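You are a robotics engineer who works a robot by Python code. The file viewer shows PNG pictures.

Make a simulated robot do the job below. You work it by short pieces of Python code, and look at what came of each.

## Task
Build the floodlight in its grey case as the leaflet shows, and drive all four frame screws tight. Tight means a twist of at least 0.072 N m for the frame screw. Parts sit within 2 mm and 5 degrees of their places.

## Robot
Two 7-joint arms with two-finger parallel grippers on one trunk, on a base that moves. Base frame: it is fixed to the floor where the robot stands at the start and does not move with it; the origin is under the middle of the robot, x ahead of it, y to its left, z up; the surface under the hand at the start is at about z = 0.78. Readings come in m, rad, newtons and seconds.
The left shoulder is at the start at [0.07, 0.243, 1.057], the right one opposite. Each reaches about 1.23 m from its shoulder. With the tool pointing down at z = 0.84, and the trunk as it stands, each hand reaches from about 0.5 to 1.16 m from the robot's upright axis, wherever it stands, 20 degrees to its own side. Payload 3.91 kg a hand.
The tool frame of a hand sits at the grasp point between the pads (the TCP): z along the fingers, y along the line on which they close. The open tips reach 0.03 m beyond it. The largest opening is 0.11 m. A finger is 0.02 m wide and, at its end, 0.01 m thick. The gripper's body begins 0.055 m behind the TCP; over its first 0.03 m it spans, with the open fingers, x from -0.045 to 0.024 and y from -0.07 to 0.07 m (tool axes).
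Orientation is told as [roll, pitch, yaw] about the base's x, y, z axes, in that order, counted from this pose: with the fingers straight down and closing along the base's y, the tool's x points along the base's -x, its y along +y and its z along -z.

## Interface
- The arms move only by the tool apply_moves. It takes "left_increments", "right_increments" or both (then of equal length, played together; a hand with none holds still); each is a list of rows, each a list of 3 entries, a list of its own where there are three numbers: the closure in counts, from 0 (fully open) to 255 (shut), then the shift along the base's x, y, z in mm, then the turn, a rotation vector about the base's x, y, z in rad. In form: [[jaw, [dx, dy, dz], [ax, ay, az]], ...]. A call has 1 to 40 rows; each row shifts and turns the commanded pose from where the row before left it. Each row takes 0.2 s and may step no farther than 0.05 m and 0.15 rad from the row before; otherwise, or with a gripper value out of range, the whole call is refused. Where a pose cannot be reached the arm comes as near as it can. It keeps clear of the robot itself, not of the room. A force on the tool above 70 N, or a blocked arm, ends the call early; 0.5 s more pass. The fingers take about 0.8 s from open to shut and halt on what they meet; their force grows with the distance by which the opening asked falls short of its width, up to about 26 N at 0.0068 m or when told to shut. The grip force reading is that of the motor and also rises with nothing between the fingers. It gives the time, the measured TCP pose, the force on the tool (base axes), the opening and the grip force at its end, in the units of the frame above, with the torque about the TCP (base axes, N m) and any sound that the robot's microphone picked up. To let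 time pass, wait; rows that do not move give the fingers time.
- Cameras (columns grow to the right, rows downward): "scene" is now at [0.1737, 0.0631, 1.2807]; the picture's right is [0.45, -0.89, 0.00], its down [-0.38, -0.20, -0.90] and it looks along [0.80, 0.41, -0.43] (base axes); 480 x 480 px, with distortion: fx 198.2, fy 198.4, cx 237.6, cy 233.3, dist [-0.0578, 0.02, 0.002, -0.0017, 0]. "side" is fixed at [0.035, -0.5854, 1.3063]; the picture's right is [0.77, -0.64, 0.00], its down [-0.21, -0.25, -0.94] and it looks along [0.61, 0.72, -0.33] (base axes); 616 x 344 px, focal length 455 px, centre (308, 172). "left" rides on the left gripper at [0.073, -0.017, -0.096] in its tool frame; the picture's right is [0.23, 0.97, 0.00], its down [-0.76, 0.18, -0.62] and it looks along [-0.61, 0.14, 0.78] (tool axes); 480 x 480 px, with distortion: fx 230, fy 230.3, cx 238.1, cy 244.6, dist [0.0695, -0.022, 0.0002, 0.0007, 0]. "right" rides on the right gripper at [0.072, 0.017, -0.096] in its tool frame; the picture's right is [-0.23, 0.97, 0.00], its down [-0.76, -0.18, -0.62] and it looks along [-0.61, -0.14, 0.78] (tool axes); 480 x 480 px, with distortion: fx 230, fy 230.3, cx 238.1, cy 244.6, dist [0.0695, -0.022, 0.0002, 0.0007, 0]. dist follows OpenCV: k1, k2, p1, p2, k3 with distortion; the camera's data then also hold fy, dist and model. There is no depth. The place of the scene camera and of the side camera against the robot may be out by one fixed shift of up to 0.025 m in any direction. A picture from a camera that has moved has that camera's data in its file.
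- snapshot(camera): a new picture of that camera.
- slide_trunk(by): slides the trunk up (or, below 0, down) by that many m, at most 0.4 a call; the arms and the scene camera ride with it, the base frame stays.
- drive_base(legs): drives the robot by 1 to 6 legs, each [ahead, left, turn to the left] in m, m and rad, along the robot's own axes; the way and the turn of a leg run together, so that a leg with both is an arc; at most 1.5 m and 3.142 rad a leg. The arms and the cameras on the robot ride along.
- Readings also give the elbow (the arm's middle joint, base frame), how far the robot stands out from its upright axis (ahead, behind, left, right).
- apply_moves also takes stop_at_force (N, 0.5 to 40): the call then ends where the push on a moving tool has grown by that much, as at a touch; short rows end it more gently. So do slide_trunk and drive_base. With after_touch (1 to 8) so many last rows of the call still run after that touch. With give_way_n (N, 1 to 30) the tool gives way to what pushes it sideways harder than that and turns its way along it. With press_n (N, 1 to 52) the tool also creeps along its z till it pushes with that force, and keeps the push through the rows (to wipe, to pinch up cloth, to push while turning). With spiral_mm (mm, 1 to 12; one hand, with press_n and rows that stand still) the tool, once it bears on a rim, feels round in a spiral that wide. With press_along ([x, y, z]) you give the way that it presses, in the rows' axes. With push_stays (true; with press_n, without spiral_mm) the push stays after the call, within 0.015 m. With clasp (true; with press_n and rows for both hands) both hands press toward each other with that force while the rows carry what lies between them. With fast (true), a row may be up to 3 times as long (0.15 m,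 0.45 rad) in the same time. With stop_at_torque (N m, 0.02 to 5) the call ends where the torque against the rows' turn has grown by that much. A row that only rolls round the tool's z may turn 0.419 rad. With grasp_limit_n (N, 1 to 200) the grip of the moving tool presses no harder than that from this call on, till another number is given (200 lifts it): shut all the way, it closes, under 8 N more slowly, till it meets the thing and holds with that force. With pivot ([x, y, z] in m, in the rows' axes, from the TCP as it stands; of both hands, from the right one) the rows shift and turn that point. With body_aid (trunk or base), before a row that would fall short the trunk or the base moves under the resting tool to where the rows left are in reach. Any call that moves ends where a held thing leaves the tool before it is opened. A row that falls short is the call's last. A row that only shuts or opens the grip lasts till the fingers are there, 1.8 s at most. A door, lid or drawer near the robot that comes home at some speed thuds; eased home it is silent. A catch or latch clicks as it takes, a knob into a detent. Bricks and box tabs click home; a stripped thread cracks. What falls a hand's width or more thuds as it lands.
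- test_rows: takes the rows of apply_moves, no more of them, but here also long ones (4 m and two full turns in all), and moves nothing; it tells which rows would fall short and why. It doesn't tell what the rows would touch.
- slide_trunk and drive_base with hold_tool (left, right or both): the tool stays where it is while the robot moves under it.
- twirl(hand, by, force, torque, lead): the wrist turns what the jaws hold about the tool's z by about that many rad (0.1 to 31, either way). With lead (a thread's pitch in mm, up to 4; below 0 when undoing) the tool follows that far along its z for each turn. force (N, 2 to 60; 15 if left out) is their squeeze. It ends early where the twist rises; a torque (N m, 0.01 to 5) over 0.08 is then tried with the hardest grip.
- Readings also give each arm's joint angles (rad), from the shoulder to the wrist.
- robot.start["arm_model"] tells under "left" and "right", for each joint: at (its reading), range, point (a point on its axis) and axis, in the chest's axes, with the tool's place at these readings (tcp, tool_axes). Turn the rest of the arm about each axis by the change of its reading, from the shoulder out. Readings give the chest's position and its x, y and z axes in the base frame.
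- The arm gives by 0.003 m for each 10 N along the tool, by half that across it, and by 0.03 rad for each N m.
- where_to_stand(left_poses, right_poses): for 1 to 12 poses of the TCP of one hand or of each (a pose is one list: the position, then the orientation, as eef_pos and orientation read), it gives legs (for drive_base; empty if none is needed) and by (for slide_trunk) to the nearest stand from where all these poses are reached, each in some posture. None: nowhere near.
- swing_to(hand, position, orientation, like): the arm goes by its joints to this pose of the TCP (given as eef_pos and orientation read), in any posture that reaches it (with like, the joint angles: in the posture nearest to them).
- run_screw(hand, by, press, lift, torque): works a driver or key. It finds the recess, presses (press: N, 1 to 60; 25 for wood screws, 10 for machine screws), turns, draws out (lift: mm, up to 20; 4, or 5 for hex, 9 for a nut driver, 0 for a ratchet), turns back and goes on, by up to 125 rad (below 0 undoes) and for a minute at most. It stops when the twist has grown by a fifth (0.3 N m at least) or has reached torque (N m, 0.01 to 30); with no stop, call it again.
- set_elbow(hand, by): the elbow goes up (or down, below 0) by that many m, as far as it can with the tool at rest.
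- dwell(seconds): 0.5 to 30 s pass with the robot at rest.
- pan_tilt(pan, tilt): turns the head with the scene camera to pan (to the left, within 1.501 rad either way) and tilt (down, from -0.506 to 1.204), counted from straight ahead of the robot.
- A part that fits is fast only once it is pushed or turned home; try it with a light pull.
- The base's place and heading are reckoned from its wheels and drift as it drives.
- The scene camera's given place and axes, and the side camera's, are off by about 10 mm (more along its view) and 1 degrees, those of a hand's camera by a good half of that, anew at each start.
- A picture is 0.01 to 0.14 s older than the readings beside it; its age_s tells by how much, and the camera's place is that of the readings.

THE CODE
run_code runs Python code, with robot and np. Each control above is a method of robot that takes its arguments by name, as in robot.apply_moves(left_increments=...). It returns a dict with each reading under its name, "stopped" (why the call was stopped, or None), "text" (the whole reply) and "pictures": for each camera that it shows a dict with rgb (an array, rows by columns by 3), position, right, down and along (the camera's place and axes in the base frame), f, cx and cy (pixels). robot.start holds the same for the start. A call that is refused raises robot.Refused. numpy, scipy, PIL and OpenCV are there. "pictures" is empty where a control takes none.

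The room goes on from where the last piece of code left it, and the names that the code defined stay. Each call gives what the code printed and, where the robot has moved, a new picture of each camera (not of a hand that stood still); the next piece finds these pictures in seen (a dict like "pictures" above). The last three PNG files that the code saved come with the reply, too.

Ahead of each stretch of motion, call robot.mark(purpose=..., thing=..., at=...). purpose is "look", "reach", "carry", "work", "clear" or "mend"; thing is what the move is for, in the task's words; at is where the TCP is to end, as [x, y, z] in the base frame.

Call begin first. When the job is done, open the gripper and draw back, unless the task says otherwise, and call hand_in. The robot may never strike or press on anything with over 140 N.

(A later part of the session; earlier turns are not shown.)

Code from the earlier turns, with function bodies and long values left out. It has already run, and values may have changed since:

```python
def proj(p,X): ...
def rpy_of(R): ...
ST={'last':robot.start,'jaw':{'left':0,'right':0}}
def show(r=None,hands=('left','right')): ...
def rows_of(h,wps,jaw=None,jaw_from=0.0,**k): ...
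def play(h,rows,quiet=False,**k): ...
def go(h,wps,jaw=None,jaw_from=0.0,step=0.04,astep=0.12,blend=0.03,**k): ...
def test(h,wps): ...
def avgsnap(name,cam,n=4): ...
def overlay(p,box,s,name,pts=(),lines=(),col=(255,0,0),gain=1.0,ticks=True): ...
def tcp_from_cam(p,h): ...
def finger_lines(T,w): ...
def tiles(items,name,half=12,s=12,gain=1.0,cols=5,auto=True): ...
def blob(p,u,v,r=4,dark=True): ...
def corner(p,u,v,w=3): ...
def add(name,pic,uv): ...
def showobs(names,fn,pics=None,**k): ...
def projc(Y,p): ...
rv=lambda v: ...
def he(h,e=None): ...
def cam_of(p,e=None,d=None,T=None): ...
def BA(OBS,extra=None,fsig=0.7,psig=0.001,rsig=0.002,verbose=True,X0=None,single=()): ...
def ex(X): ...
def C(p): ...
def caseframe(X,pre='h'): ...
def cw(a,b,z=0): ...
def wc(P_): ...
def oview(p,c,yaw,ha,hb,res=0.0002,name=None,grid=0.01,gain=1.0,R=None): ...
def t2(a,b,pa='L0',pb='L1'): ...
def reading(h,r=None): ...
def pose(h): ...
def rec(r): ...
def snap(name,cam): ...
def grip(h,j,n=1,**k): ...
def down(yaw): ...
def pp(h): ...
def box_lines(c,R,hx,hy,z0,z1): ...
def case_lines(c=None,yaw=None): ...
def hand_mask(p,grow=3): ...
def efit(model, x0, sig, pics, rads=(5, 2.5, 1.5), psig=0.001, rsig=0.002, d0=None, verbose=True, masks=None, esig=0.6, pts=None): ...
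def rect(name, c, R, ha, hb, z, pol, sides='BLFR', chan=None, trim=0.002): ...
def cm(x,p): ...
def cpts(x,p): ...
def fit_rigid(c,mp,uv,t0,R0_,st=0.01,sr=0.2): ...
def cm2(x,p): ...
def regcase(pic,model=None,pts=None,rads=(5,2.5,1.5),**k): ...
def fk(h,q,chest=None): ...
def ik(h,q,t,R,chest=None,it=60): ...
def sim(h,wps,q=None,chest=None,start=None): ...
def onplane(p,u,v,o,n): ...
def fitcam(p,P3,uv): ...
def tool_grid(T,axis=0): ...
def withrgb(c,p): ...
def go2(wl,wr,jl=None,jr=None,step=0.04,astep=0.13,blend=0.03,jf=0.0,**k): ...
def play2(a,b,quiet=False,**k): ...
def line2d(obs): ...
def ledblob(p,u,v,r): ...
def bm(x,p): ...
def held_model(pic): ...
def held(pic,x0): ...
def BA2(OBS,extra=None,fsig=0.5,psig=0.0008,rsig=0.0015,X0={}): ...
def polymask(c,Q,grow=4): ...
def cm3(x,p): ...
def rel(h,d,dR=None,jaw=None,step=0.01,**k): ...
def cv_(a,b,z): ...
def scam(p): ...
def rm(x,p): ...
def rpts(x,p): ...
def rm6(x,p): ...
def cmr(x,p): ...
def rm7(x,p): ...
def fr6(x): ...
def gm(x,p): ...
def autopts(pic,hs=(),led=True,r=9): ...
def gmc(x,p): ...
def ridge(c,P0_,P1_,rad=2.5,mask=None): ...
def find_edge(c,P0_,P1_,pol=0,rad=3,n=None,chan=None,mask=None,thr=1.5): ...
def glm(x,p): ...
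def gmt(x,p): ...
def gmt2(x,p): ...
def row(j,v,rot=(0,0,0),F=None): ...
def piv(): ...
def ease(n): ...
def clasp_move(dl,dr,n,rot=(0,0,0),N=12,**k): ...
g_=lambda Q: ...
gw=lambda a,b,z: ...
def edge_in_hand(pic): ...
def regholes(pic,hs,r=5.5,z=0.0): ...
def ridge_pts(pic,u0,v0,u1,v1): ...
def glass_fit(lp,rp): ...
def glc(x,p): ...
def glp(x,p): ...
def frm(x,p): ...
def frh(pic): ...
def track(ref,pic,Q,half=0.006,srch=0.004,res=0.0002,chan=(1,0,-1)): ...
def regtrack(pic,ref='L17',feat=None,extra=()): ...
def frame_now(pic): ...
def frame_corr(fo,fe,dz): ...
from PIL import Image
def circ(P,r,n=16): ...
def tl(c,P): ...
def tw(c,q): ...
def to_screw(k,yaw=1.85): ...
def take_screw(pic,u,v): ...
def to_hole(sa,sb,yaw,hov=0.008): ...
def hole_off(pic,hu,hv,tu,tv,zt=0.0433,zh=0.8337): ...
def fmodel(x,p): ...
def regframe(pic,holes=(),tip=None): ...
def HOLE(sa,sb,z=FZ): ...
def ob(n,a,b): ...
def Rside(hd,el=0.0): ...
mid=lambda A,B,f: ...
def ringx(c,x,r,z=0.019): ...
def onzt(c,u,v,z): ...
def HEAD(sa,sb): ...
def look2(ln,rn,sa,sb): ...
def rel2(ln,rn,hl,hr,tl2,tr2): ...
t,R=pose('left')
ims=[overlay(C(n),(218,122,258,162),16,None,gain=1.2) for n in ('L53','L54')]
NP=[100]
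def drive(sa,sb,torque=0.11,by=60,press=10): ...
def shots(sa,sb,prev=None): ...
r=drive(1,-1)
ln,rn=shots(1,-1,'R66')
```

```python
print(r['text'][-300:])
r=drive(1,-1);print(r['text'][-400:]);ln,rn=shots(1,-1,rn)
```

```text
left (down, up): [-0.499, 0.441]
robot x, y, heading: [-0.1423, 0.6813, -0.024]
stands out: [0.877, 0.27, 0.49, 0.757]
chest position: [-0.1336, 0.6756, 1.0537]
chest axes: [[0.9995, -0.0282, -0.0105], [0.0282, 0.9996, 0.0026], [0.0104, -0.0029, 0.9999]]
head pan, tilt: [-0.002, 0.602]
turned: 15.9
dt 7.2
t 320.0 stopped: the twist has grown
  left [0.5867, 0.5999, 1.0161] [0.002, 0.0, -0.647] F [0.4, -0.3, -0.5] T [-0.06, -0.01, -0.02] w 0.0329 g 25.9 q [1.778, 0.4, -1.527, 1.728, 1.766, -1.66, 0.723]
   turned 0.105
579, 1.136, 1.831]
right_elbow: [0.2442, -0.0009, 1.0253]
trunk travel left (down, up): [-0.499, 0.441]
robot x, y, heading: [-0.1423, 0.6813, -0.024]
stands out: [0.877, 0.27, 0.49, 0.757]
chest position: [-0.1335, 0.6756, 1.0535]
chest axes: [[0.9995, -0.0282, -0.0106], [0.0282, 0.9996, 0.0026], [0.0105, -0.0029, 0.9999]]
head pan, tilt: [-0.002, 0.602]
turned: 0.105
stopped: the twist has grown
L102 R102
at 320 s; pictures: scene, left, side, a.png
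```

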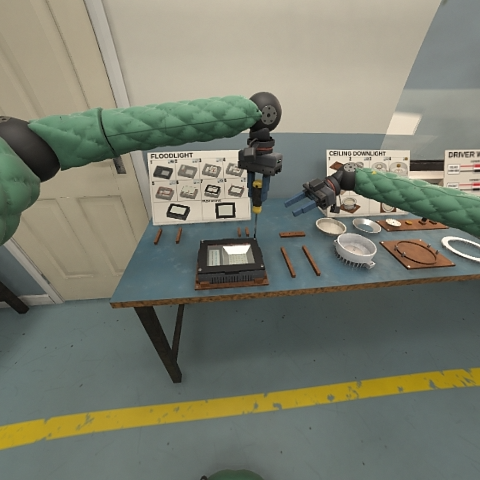

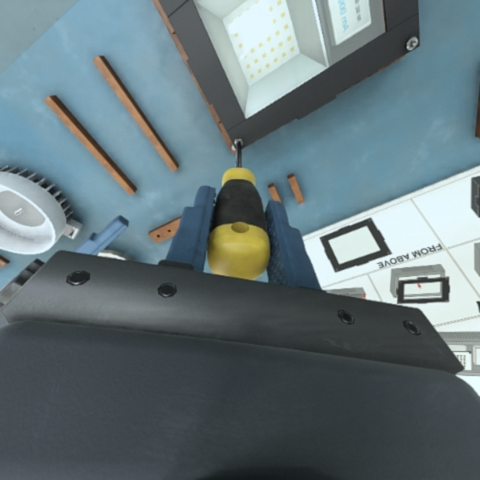

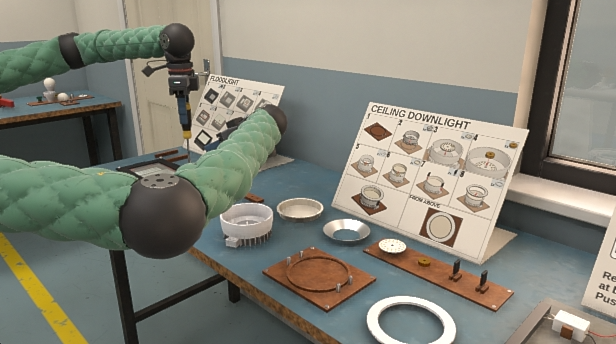

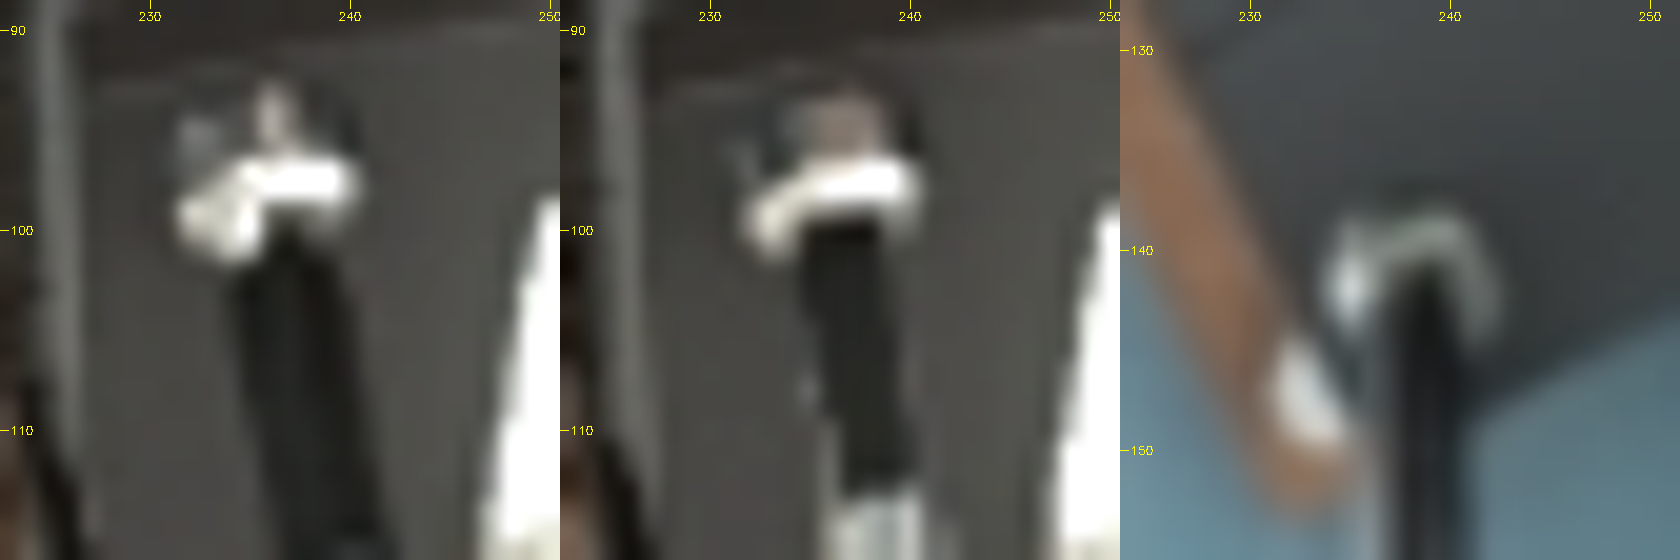

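```python
s=robot.snapshot(camera='left');print([k for k in s])
Z=[255,[0,0,0],[0,0,0]]
r=play('left',[Z]*3+[[255,[0,0,0],[0,0,-0.02]]]*3+[Z]*2,press_n=10,push_stays=True)
print(r['text'][-400:])
for i in range(3):
    r=robot.dwell(seconds=0.5);rec(r);print(r['left_ft_force'],r['left_ft_torque'],r['left_orientation'],r['left_eef_pos'])
```

```text
['stopped', 'text', 'taken', 'pictures']
t 321.8 stopped: None
  left [0.5867, 0.6, 1.0161] [0.003, -0.001, -0.701] F [-1.2, 0.3, 8.0] T [-0.02, 0.14, 0.11] w 0.0329 g 26.1 q [1.772, 0.4, -1.52, 1.726, 1.763, -1.663, 0.667]
   left_mean force [0.38, -0.56, 9.21]
   left_still pressing with 10
   right_mean force [-0.1, 0.14, 0.21]
   left joints allow a turn about the tool's z of [3.665, -2.793]

right_elbow: [0.2442, -0.0009, 1.0253]
left joints allow a turn about the tool's z of: [3.665, -2.793]
trunk travel left (down, up): [-0.499, 0.441]
robot x, y, heading: [-0.1423, 0.6813, -0.024]
stands out: [0.877, 0.27, 0.49, 0.756]
chest position: [-0.1332, 0.6749, 1.0538]
chest axes: [[0.9996, -0.0282, -0.0097], [0.0282, 0.9996, 0.0025], [0.0096, -0.0028, 1.0]]
head pan, tilt: [-0.002, 0.602]
[-1.2, 0.2, 9.8] [-0.02, 0.05, 0.06] [0.003, -0.001, -0.701] [0.5867, 0.6, 1.0161]
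[-0.9, -0.1, 10.1] [0.04, 0.09, 0.06] [0.003, -0.001, -0.701] [0.5867, 0.6, 1.0161]
[0.0, -0.7, 10.0] [0.02, 0.08, 0.08] [0.003, -0.001, -0.703] [0.5868, 0.6, 1.0161]
at 323 s; pictures: scene, left, side
```

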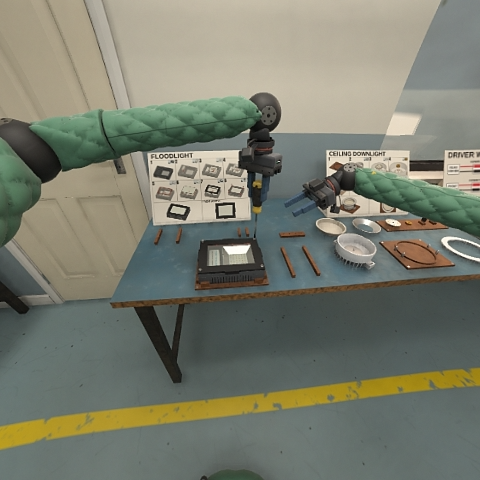

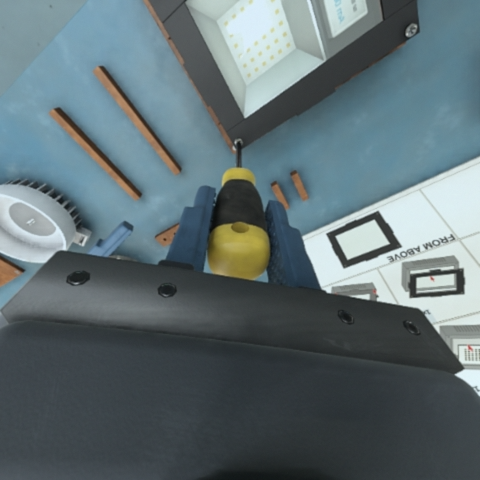

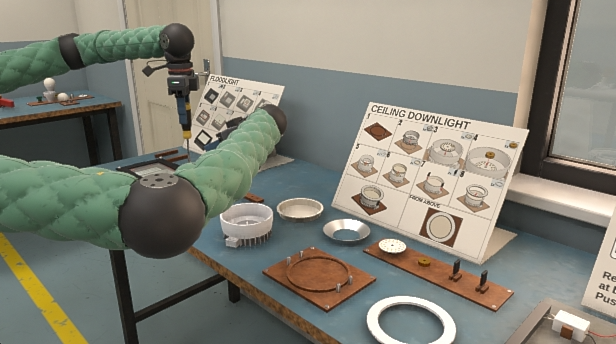

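```python
def twist(a,n=3,pre=0):
    k=max(1,int(round(a/0.02)))
    r=play('left',[Z]*pre+[[255,[0,0,0],[0,0,-a/k]]]*k,press_n=10,push_stays=True,quiet=True);Ts=[r['left_ft_torque'][2]];ex={k:v for k,v in r.items() if k not in robot.start and 'joints' not in k and 'right' not in k}
    st=r['stopped']
    for i in range(n):
        r=robot.dwell(seconds=0.5);rec(r);Ts.append(r['left_ft_torque'][2])
    print('Tz',Ts,'mean %.3f'%np.mean(Ts),r['left_orientation'],r['left_eef_pos'],r['left_ft_force'],r['left_width'],st,ex);return np.mean(Ts)
twist(0.06)
```

```text
Tz [0.12, 0.04, 0.06, 0.1] mean 0.080 [0.005, -0.003, -0.761] [0.5862, 0.5999, 1.0161] [-0.5, 0.5, 9.2] 0.0329 None {'left_still pressing with': 10}
at 326 s; pictures: scene, left, side
```

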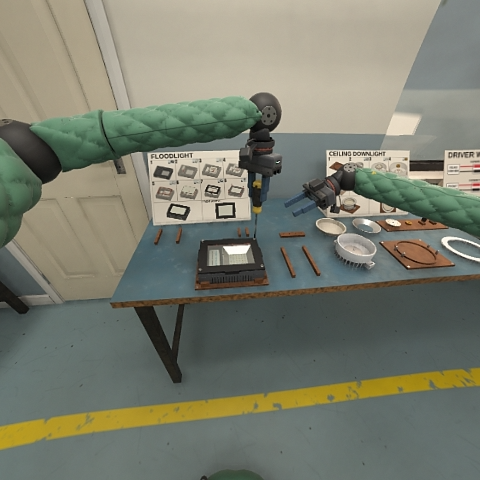

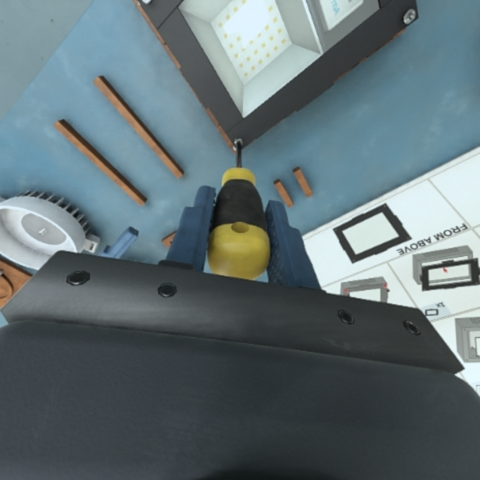

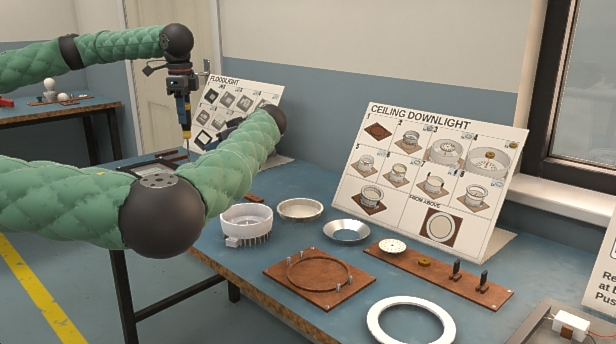

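```python
y0=ST['last']['left_orientation'][2]
r=play('left',[[255,[0,0,0],[0,0,-0.025]]]*14,press_n=10,push_stays=True,stop_at_torque=0.06)
print('turned',y0-r['left_orientation'][2])
for i in range(3):
    r=robot.dwell(seconds=0.5);rec(r);print(r['left_ft_force'],r['left_ft_torque'],r['left_orientation'],r['left_eef_pos'])
ln,rn=shots(1,-1,rn)
```

```text
t 328.2 stopped: stopped in row 6 (left hand): the torque grew by the amount asked; the commanded pose is now the measured one
  left [0.5868, 0.5995, 1.0161] [0.004, 0.002, -0.861] F [-0.3, 0.3, -2.0] T [-0.01, -0.02, -0.01] w 0.0329 g 25.9 q [1.763, 0.398, -1.506, 1.726, 1.754, -1.677, 0.508]
   left joints allow a turn about the tool's z of [3.491, -2.967]
   stopped in row 6 (left hand) the torque grew by the amount asked; the commanded pose is now the measured one
turned 0.09999999999999998
[-0.5, 0.1, -1.9] [-0.03, 0.02, 0.04] [0.004, -0.001, -0.865] [0.5866, 0.5996, 1.0161]
[0.5, 0.5, -2.2] [-0.06, 0.0, -0.02] [0.004, -0.001, -0.865] [0.5866, 0.5996, 1.0162]
[-0.9, 0.2, -0.6] [-0.06, 0.01, 0.03] [0.004, -0.001, -0.865] [0.5866, 0.5997, 1.0162]
L103 R103
at 330 s; pictures: scene, left, side, a.png
```

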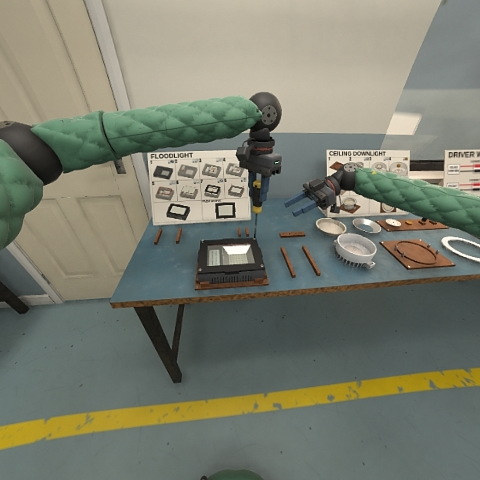

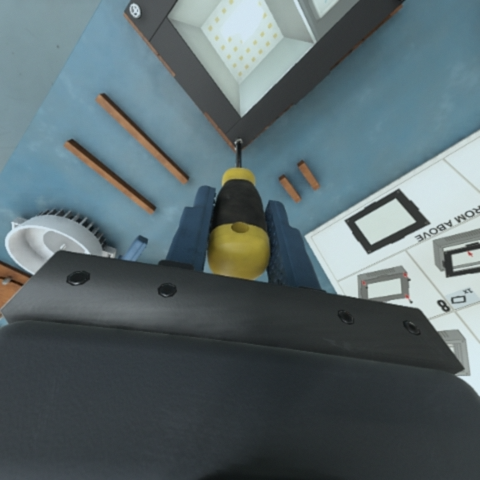

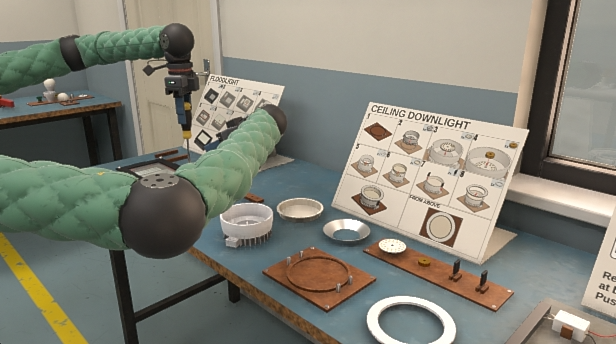

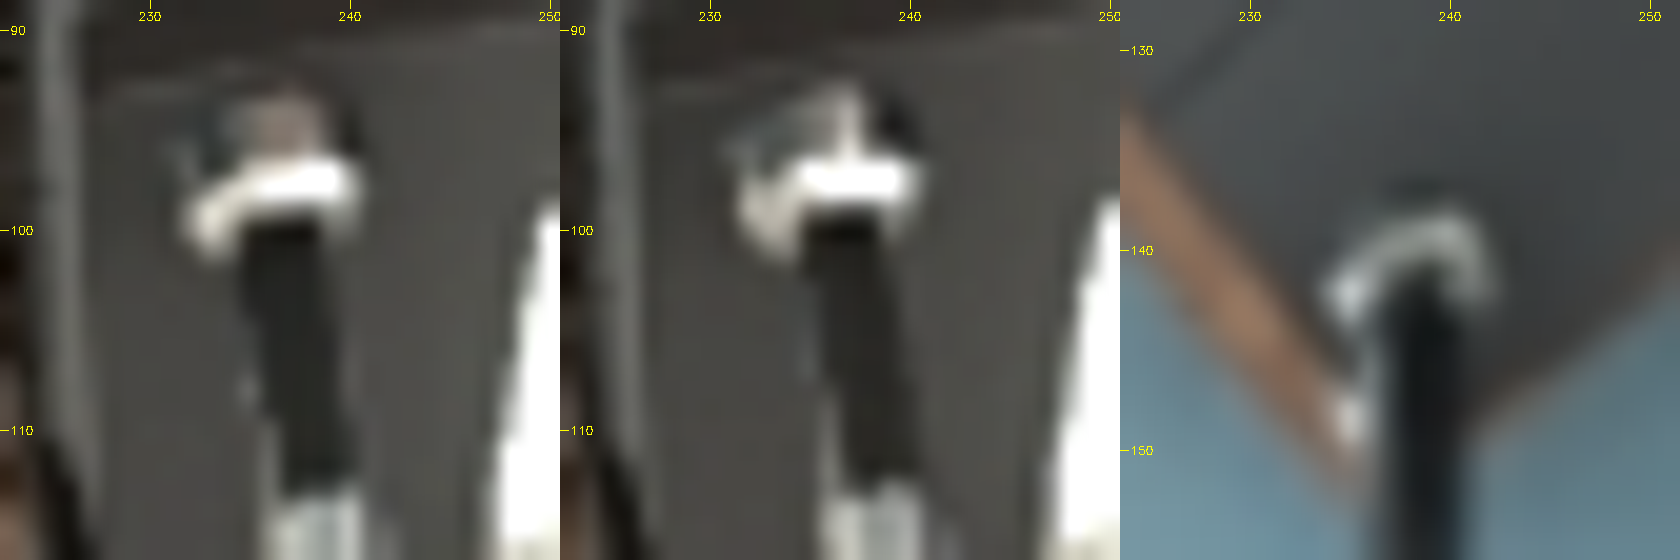

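```python
DT=np.array([0,-0.0003,0.180])
def to_head(sa,sb,yaw=None):
    t,R=pose('left');Rg=down(rpy_of(R)[2] if yaw is None else yaw)
    H=HEAD(sa,sb);tg=np.array([H[0]-0.0012,H[1]+0.0002,1.0272])
    robot.mark(purpose='carry',thing='screwdriver',at=tg.tolist())
    t1=t+[0,0,0.008]
    rows=[[255,[0,0,3],[0,0,0]],[255,[0,0,5],[0,0,0]]]+rows_of('left',[(np.r_[t[:2],1.042],R),(tg+[0,0,0.015],Rg),(tg,Rg)],step=0.035,astep=0.13,blend=0.012,start=(t1,R))
    return play('left',rows)
to_head(-1,1);pp('left');ln,rn=shots(-1,1)
```

```text
t 332.5 stopped: None
  left [0.4421, 0.7648, 1.0272] [-0.002, -0.002, -0.863] F [-0.6, -0.1, -0.2] T [0.01, -0.02, 0.01] w 0.0329 g 26.2 q [1.787, 0.766, -1.447, 2.185, 1.847, -1.696, 0.611]
   left joints allow a turn about the tool's z of [3.665, -2.443]
  cam-TCP left [0.4419 0.7641 1.0268] [-0.0022 -0.003  -0.8644]
L104 R104
at 332 s; pictures: scene, left, side, a.png
```

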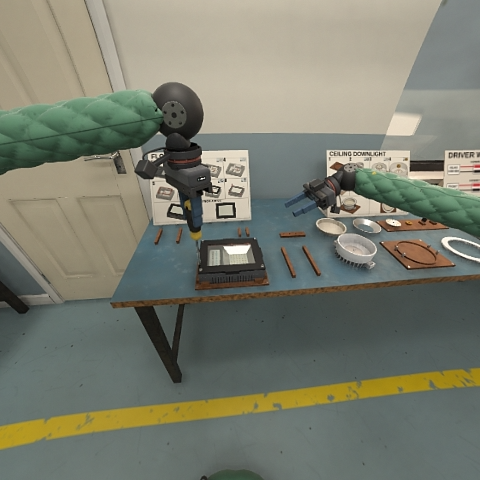

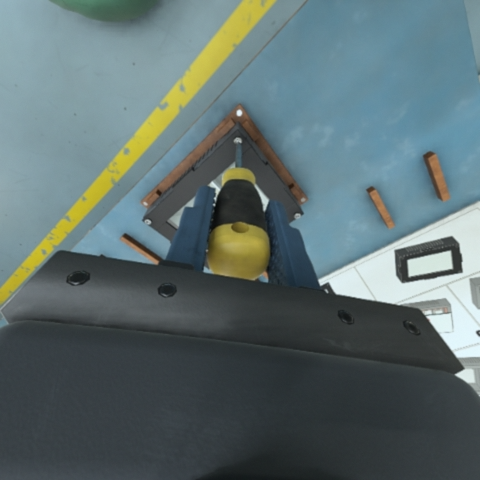

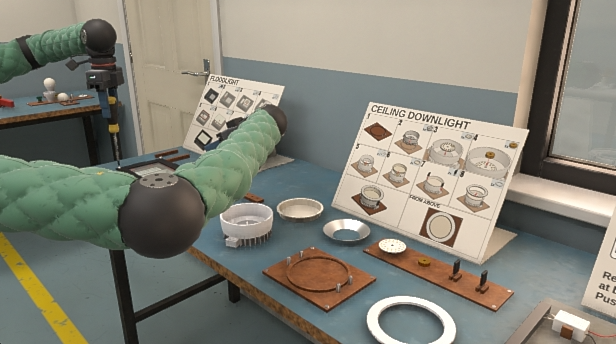

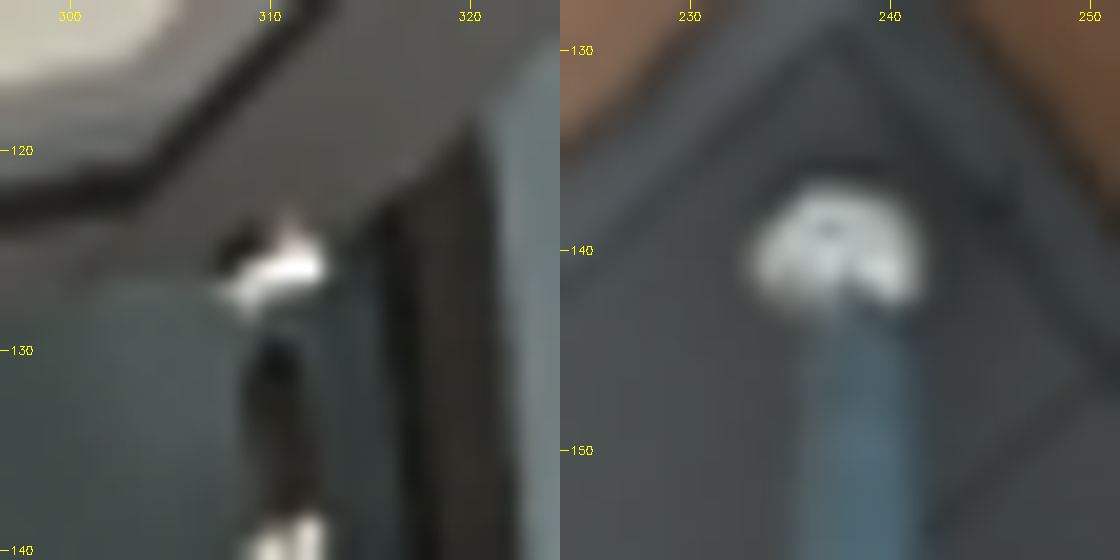

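```python
d=rel2(ln,rn,(237.3,140.7),(310.3,126.8),(238.3,142.2),(310.2,129.2))
r=drive(-1,1,torque=0.13);ln,rn=shots(-1,1,rn)
```

```text
head [-66.7  86.6  12.2] [array([1.1, 0.7]), array([ 0.9, -0.4])] tip in tool [ -0.7   1.2 181.4] [array([0.8, 0.5]), array([ 0.7, -0.3])] head-tip [-0.86 -0.4  -3.67]
dt 59.0
t 391.5 stopped: None
  left [0.4414, 0.7641, 1.0233] [0.002, 0.005, 2.528] F [-0.1, -0.3, -0.6] T [0.03, -0.03, -0.02] w 0.0329 g 26.4 q [1.504, 0.709, -1.133, 2.19, 1.752, -1.915, -2.225]
   turned 16.022
L105 R105
at 392 s; pictures: scene, left, side, a.png
```

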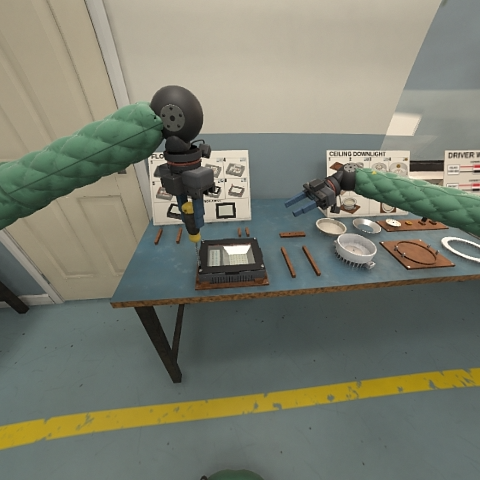

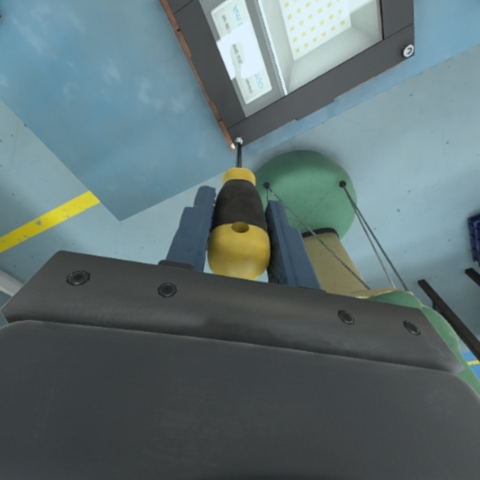

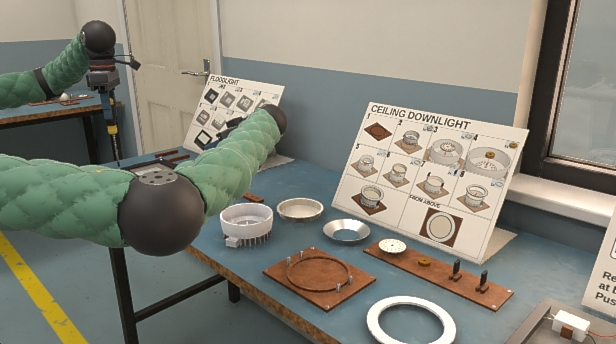

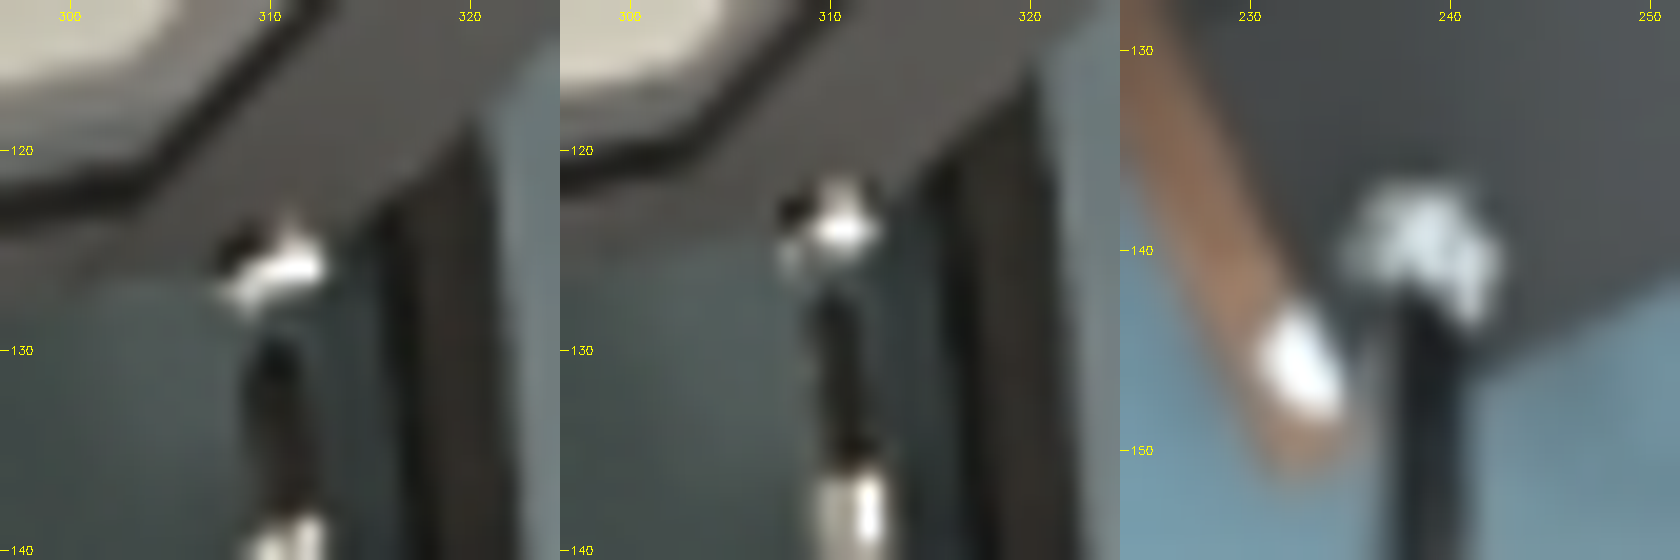

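```python
r=drive(-1,1,torque=0.13);ln,rn=shots(-1,1,rn)
```

```text
dt 31.2
t 422.7 stopped: the twist has grown
  left [0.4409, 0.7637, 1.0166] [0.004, 0.004, -2.924] F [-0.7, -0.5, -0.1] T [-0.05, 0.03, 0.02] w 0.0329 g 26.2 q [1.574, 0.733, -1.225, 2.194, 1.768, -1.845, -1.407]
   turned 8.692
L106 R106
at 423 s; pictures: scene, left, side, a.png
```

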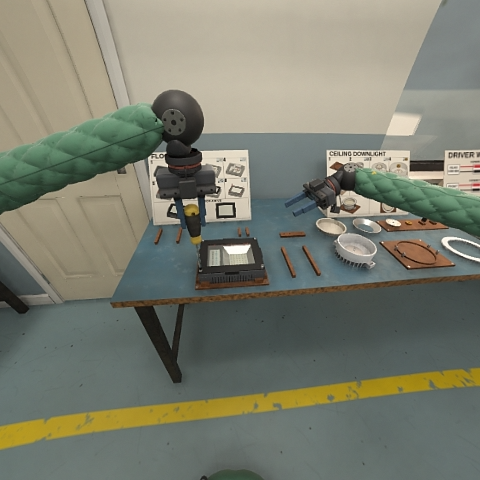

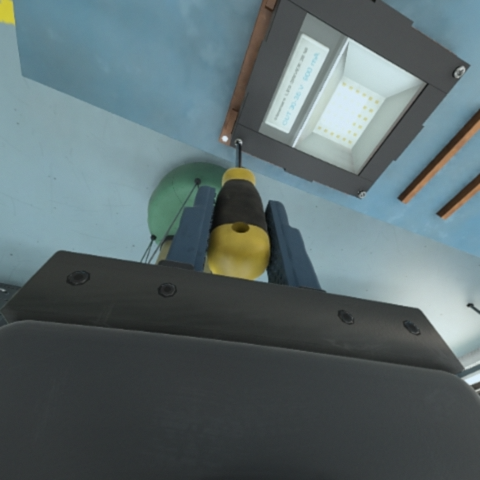

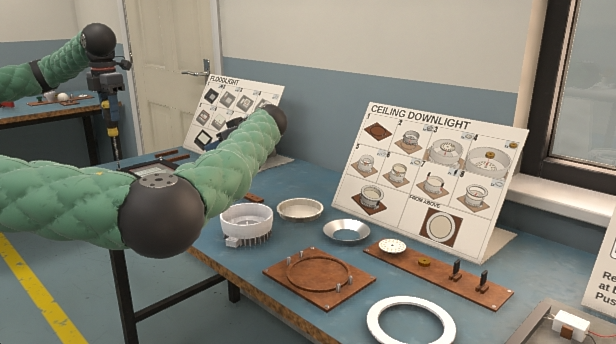

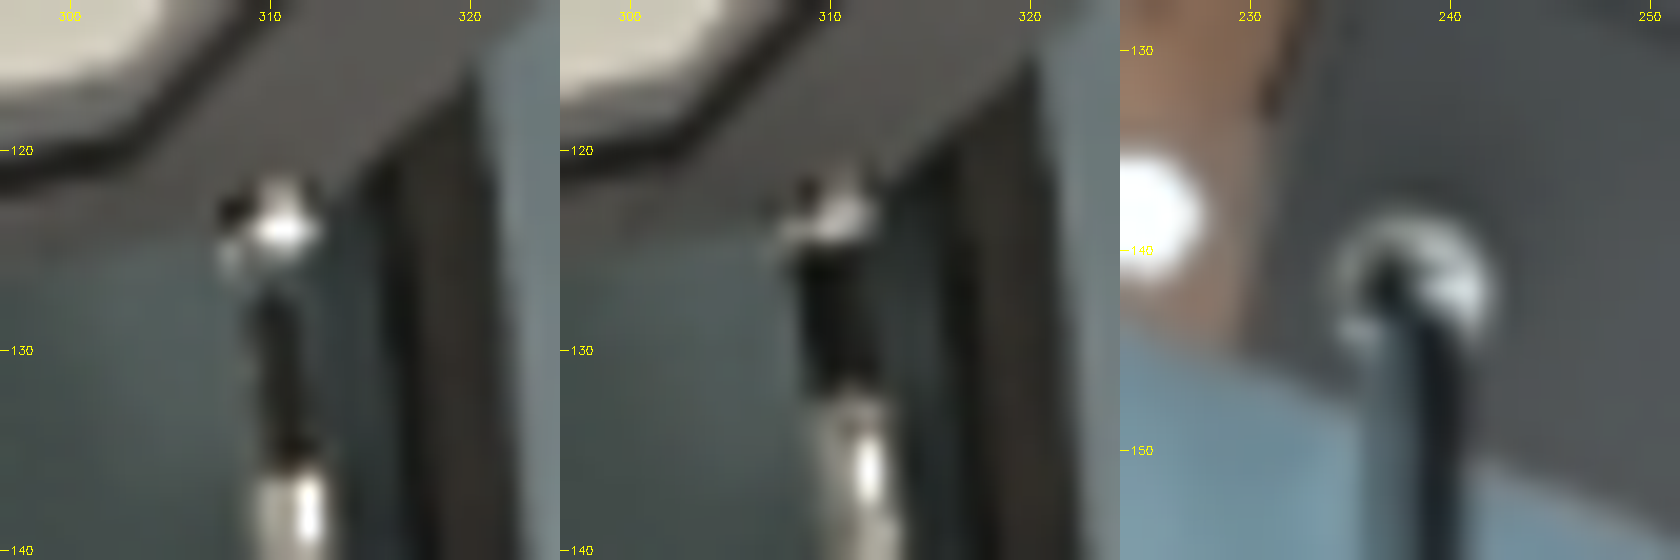

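```python
def finish(tq=0.12,n=28):
    y0=ST['last']['left_joint angles'][6];Y0=ST['last']['left_orientation'][2]
    r=play('left',[Z]*3+[[255,[0,0,0],[0,0,-0.03]]]*n,press_n=10,stop_at_torque=tq)
    print('turned',(Y0-r['left_orientation'][2]+np.pi)%(2*np.pi)-np.pi);return r
r=finish();ln,rn=shots(-1,1,rn)
```

```text
t 424.6 stopped: stopped in row 8 (left hand): the torque grew by the amount asked; the commanded pose is now the measured one
  left [0.4413, 0.764, 1.0166] [0.006, -0.001, -3.003] F [-0.1, 0.3, 1.2] T [-0.02, 0.02, 0.02] w 0.0329 g 26.4 q [1.566, 0.731, -1.216, 2.192, 1.768, -1.848, -1.487]
   left joints allow a turn about the tool's z of [1.396, -4.538]
   stopped in row 8 (left hand) the torque grew by the amount asked; the commanded pose is now the measured one
turned 0.07900000000000018
L107 R107
at 425 s; pictures: scene, left, side, a.png
```

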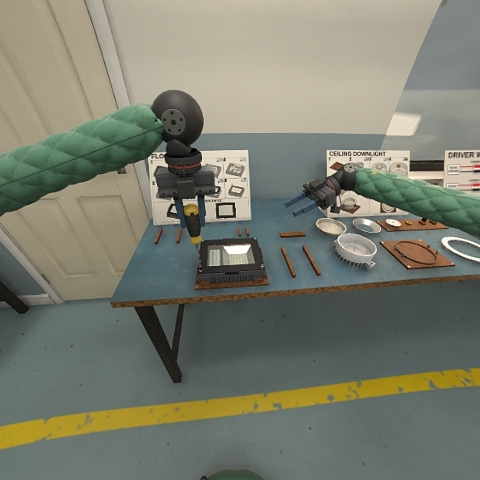

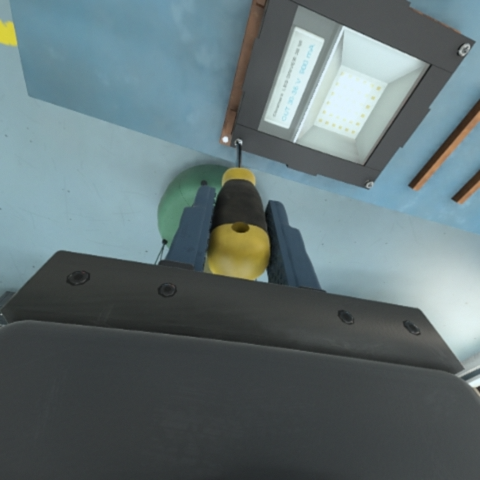

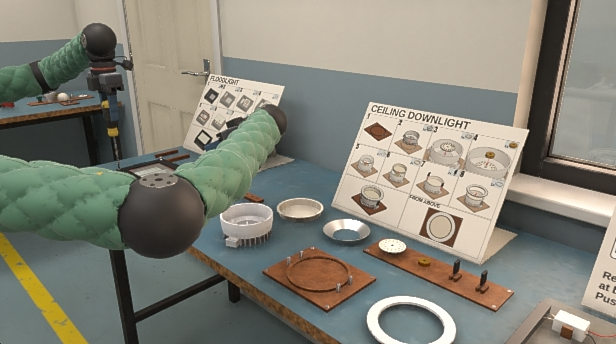

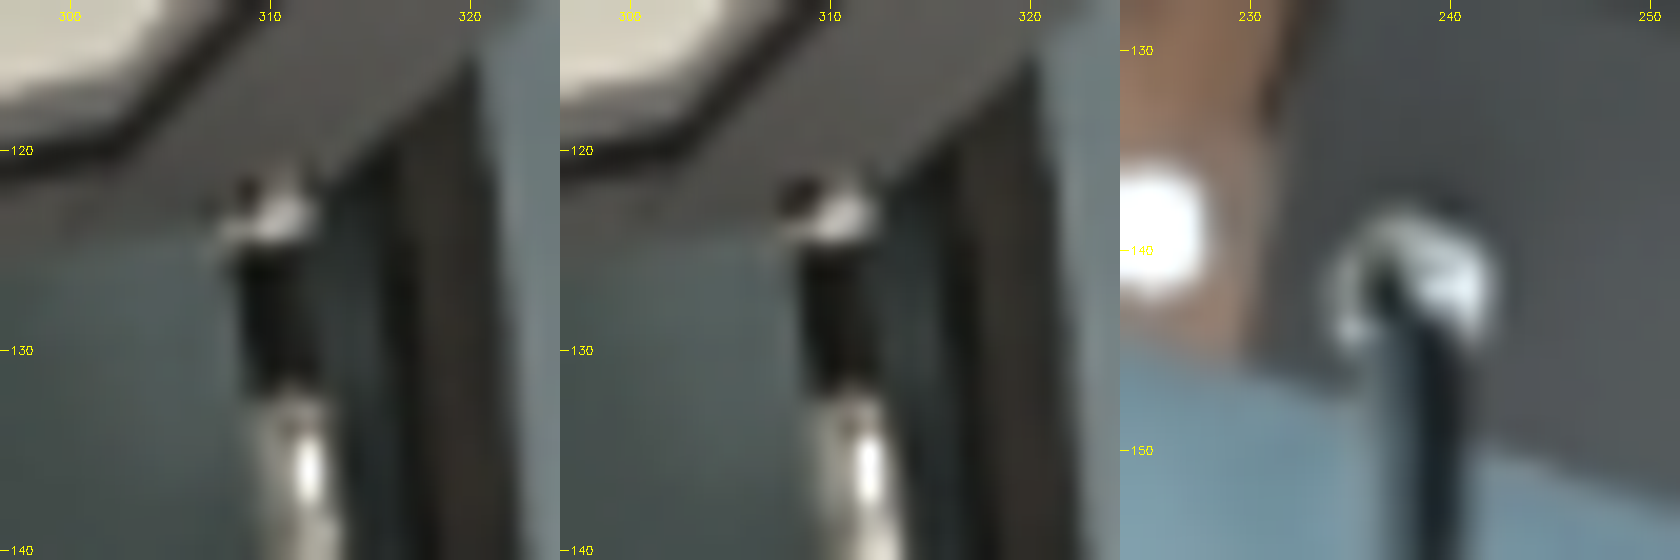

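```python
to_head(1,1,yaw=-0.7);pp('left');ln,rn=shots(1,1)
```

```text
t 429.6 stopped: None
  left [0.5748, 0.7729, 1.0282] [0.004, 0.006, -0.706] F [-0.4, -0.3, -0.3] T [0.02, 0.01, -0.01] w 0.0329 g 25.6 q [1.808, 0.705, -1.536, 1.894, 1.792, -1.693, 0.527]
   left joints allow a turn about the tool's z of [3.491, -2.443]
  cam-TCP left [0.5744 0.773  1.0258] [ 0.0032  0.0046 -0.7068]
L108 R108
at 430 s; pictures: scene, left, side, a.png
```

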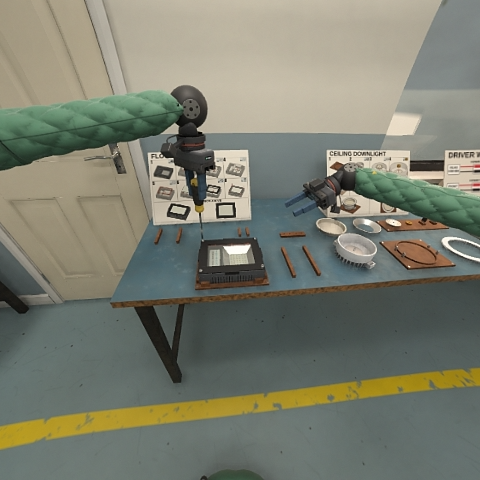

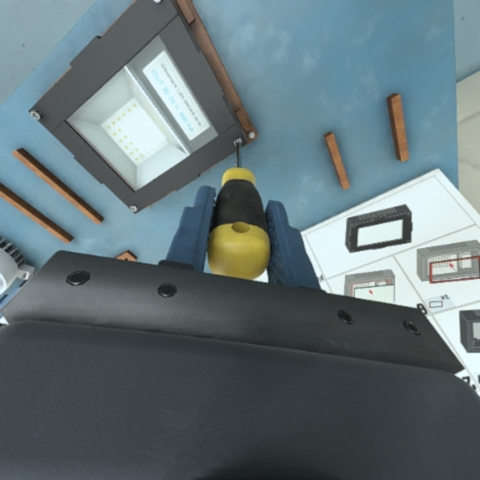

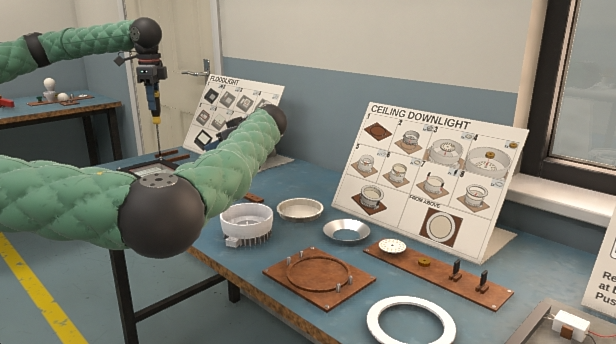

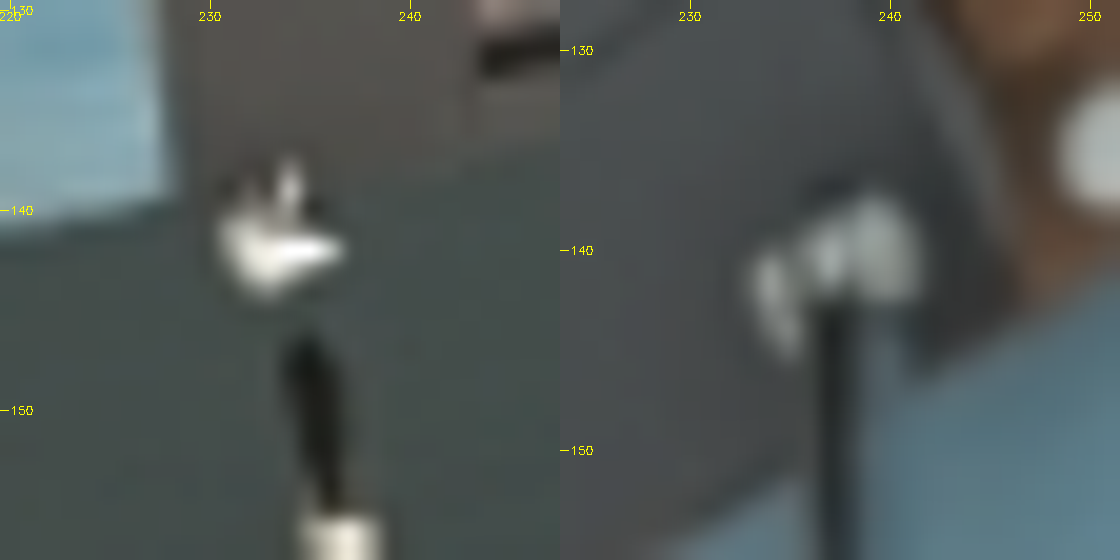

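```python
d=rel2(ln,rn,(237.3,141.2),(233.6,142.8),(238.1,142.2),(234.6,146.0))
if np.hypot(*d[:2])>1.6: play('left',[[255,[float(d[0]),float(d[1]),0],[0,0,0]]])
r=drive(1,1,torque=0.13);ln,rn=shots(1,1,rn)
```

```text
head [67.  86.9 10.7] [array([0.9, 1.4]), array([ 1. , -0.5])] tip in tool [ -1.1   0.8 180.4] [array([0.7, 1.1]), array([ 0.7, -0.3])] head-tip [ 0.32 -0.86 -5.26]
dt 53.8
t 483.4 stopped: None
  left [0.5763, 0.7709, 1.0247] [-0.004, -0.008, 2.806] F [-0.6, 0.0, 0.3] T [0.01, 0.0, 0.01] w 0.0327 g 26.2 q [1.625, 0.682, -1.314, 1.89, 1.7, -1.836, -2.218]
   turned 12.549
L109 R109
at 483 s; pictures: scene, left, side, a.png
```

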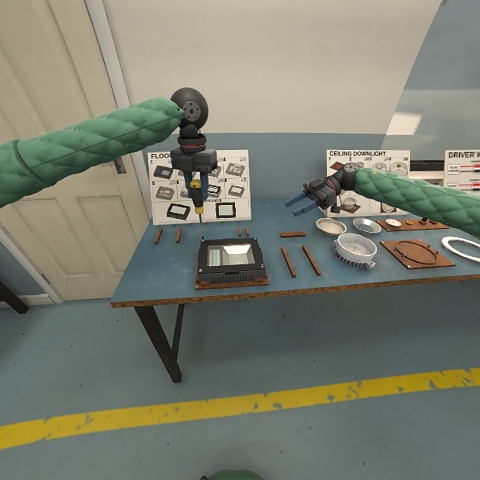

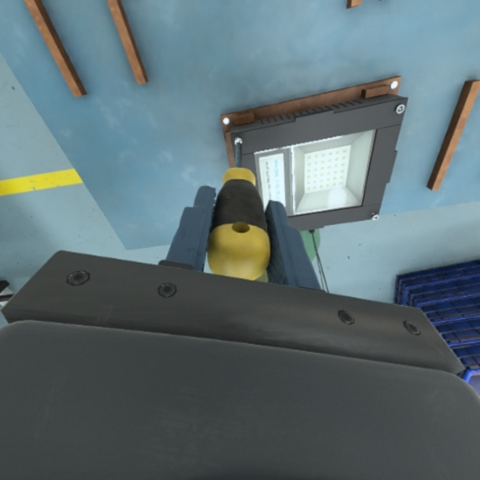

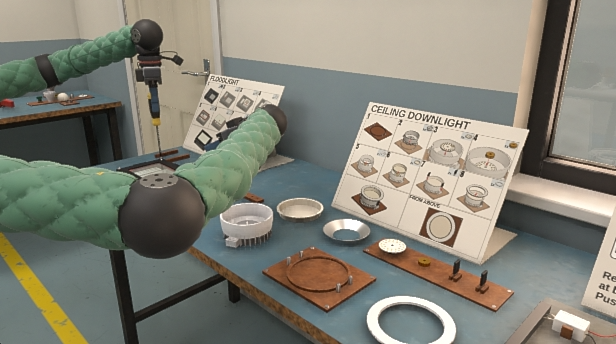

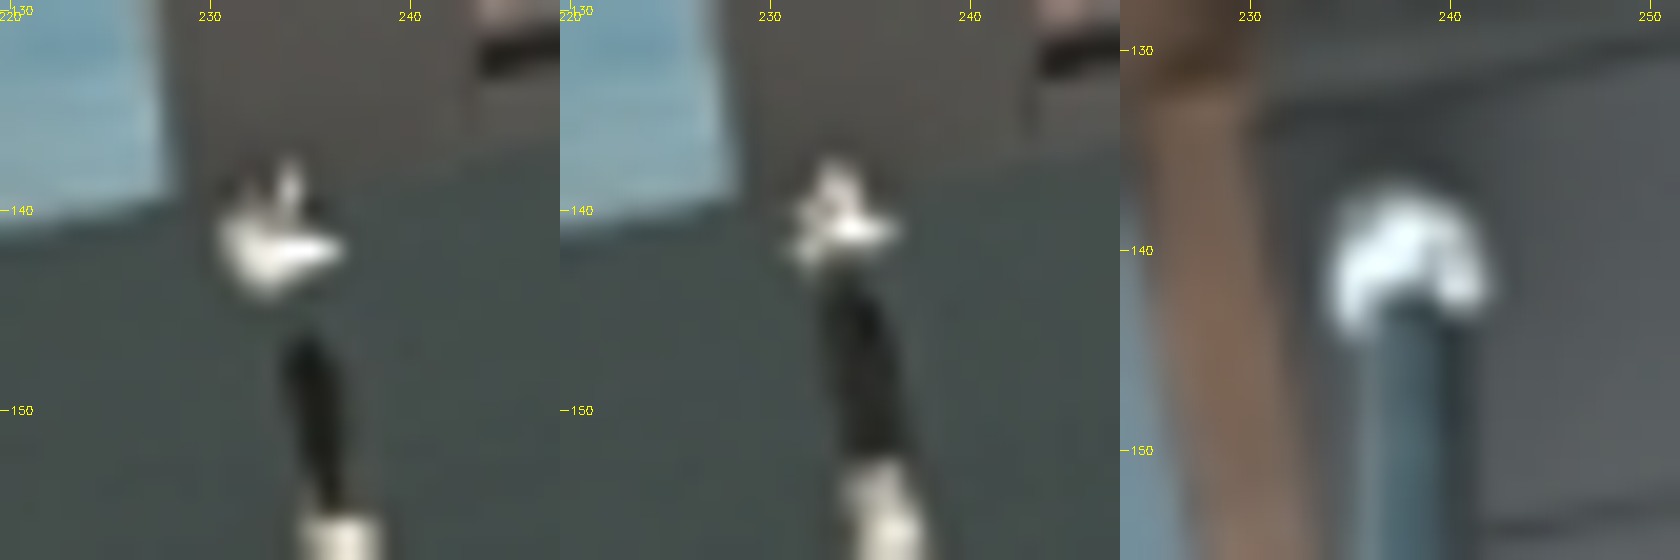

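```python
r=drive(1,1,torque=0.13);ln,rn=shots(1,1,rn)
```

```text
dt 45.6
t 529.0 stopped: the twist has grown
  left [0.5757, 0.7717, 1.0165] [-0.002, 0.005, -1.222] F [0.1, 0.5, 2.5] T [0.0, 0.01, 0.03] w 0.0326 g 25.6 q [1.754, 0.703, -1.487, 1.895, 1.763, -1.714, 0.017]
   turned 13.648
L110 R110
at 529 s; pictures: scene, left, side, a.png
```

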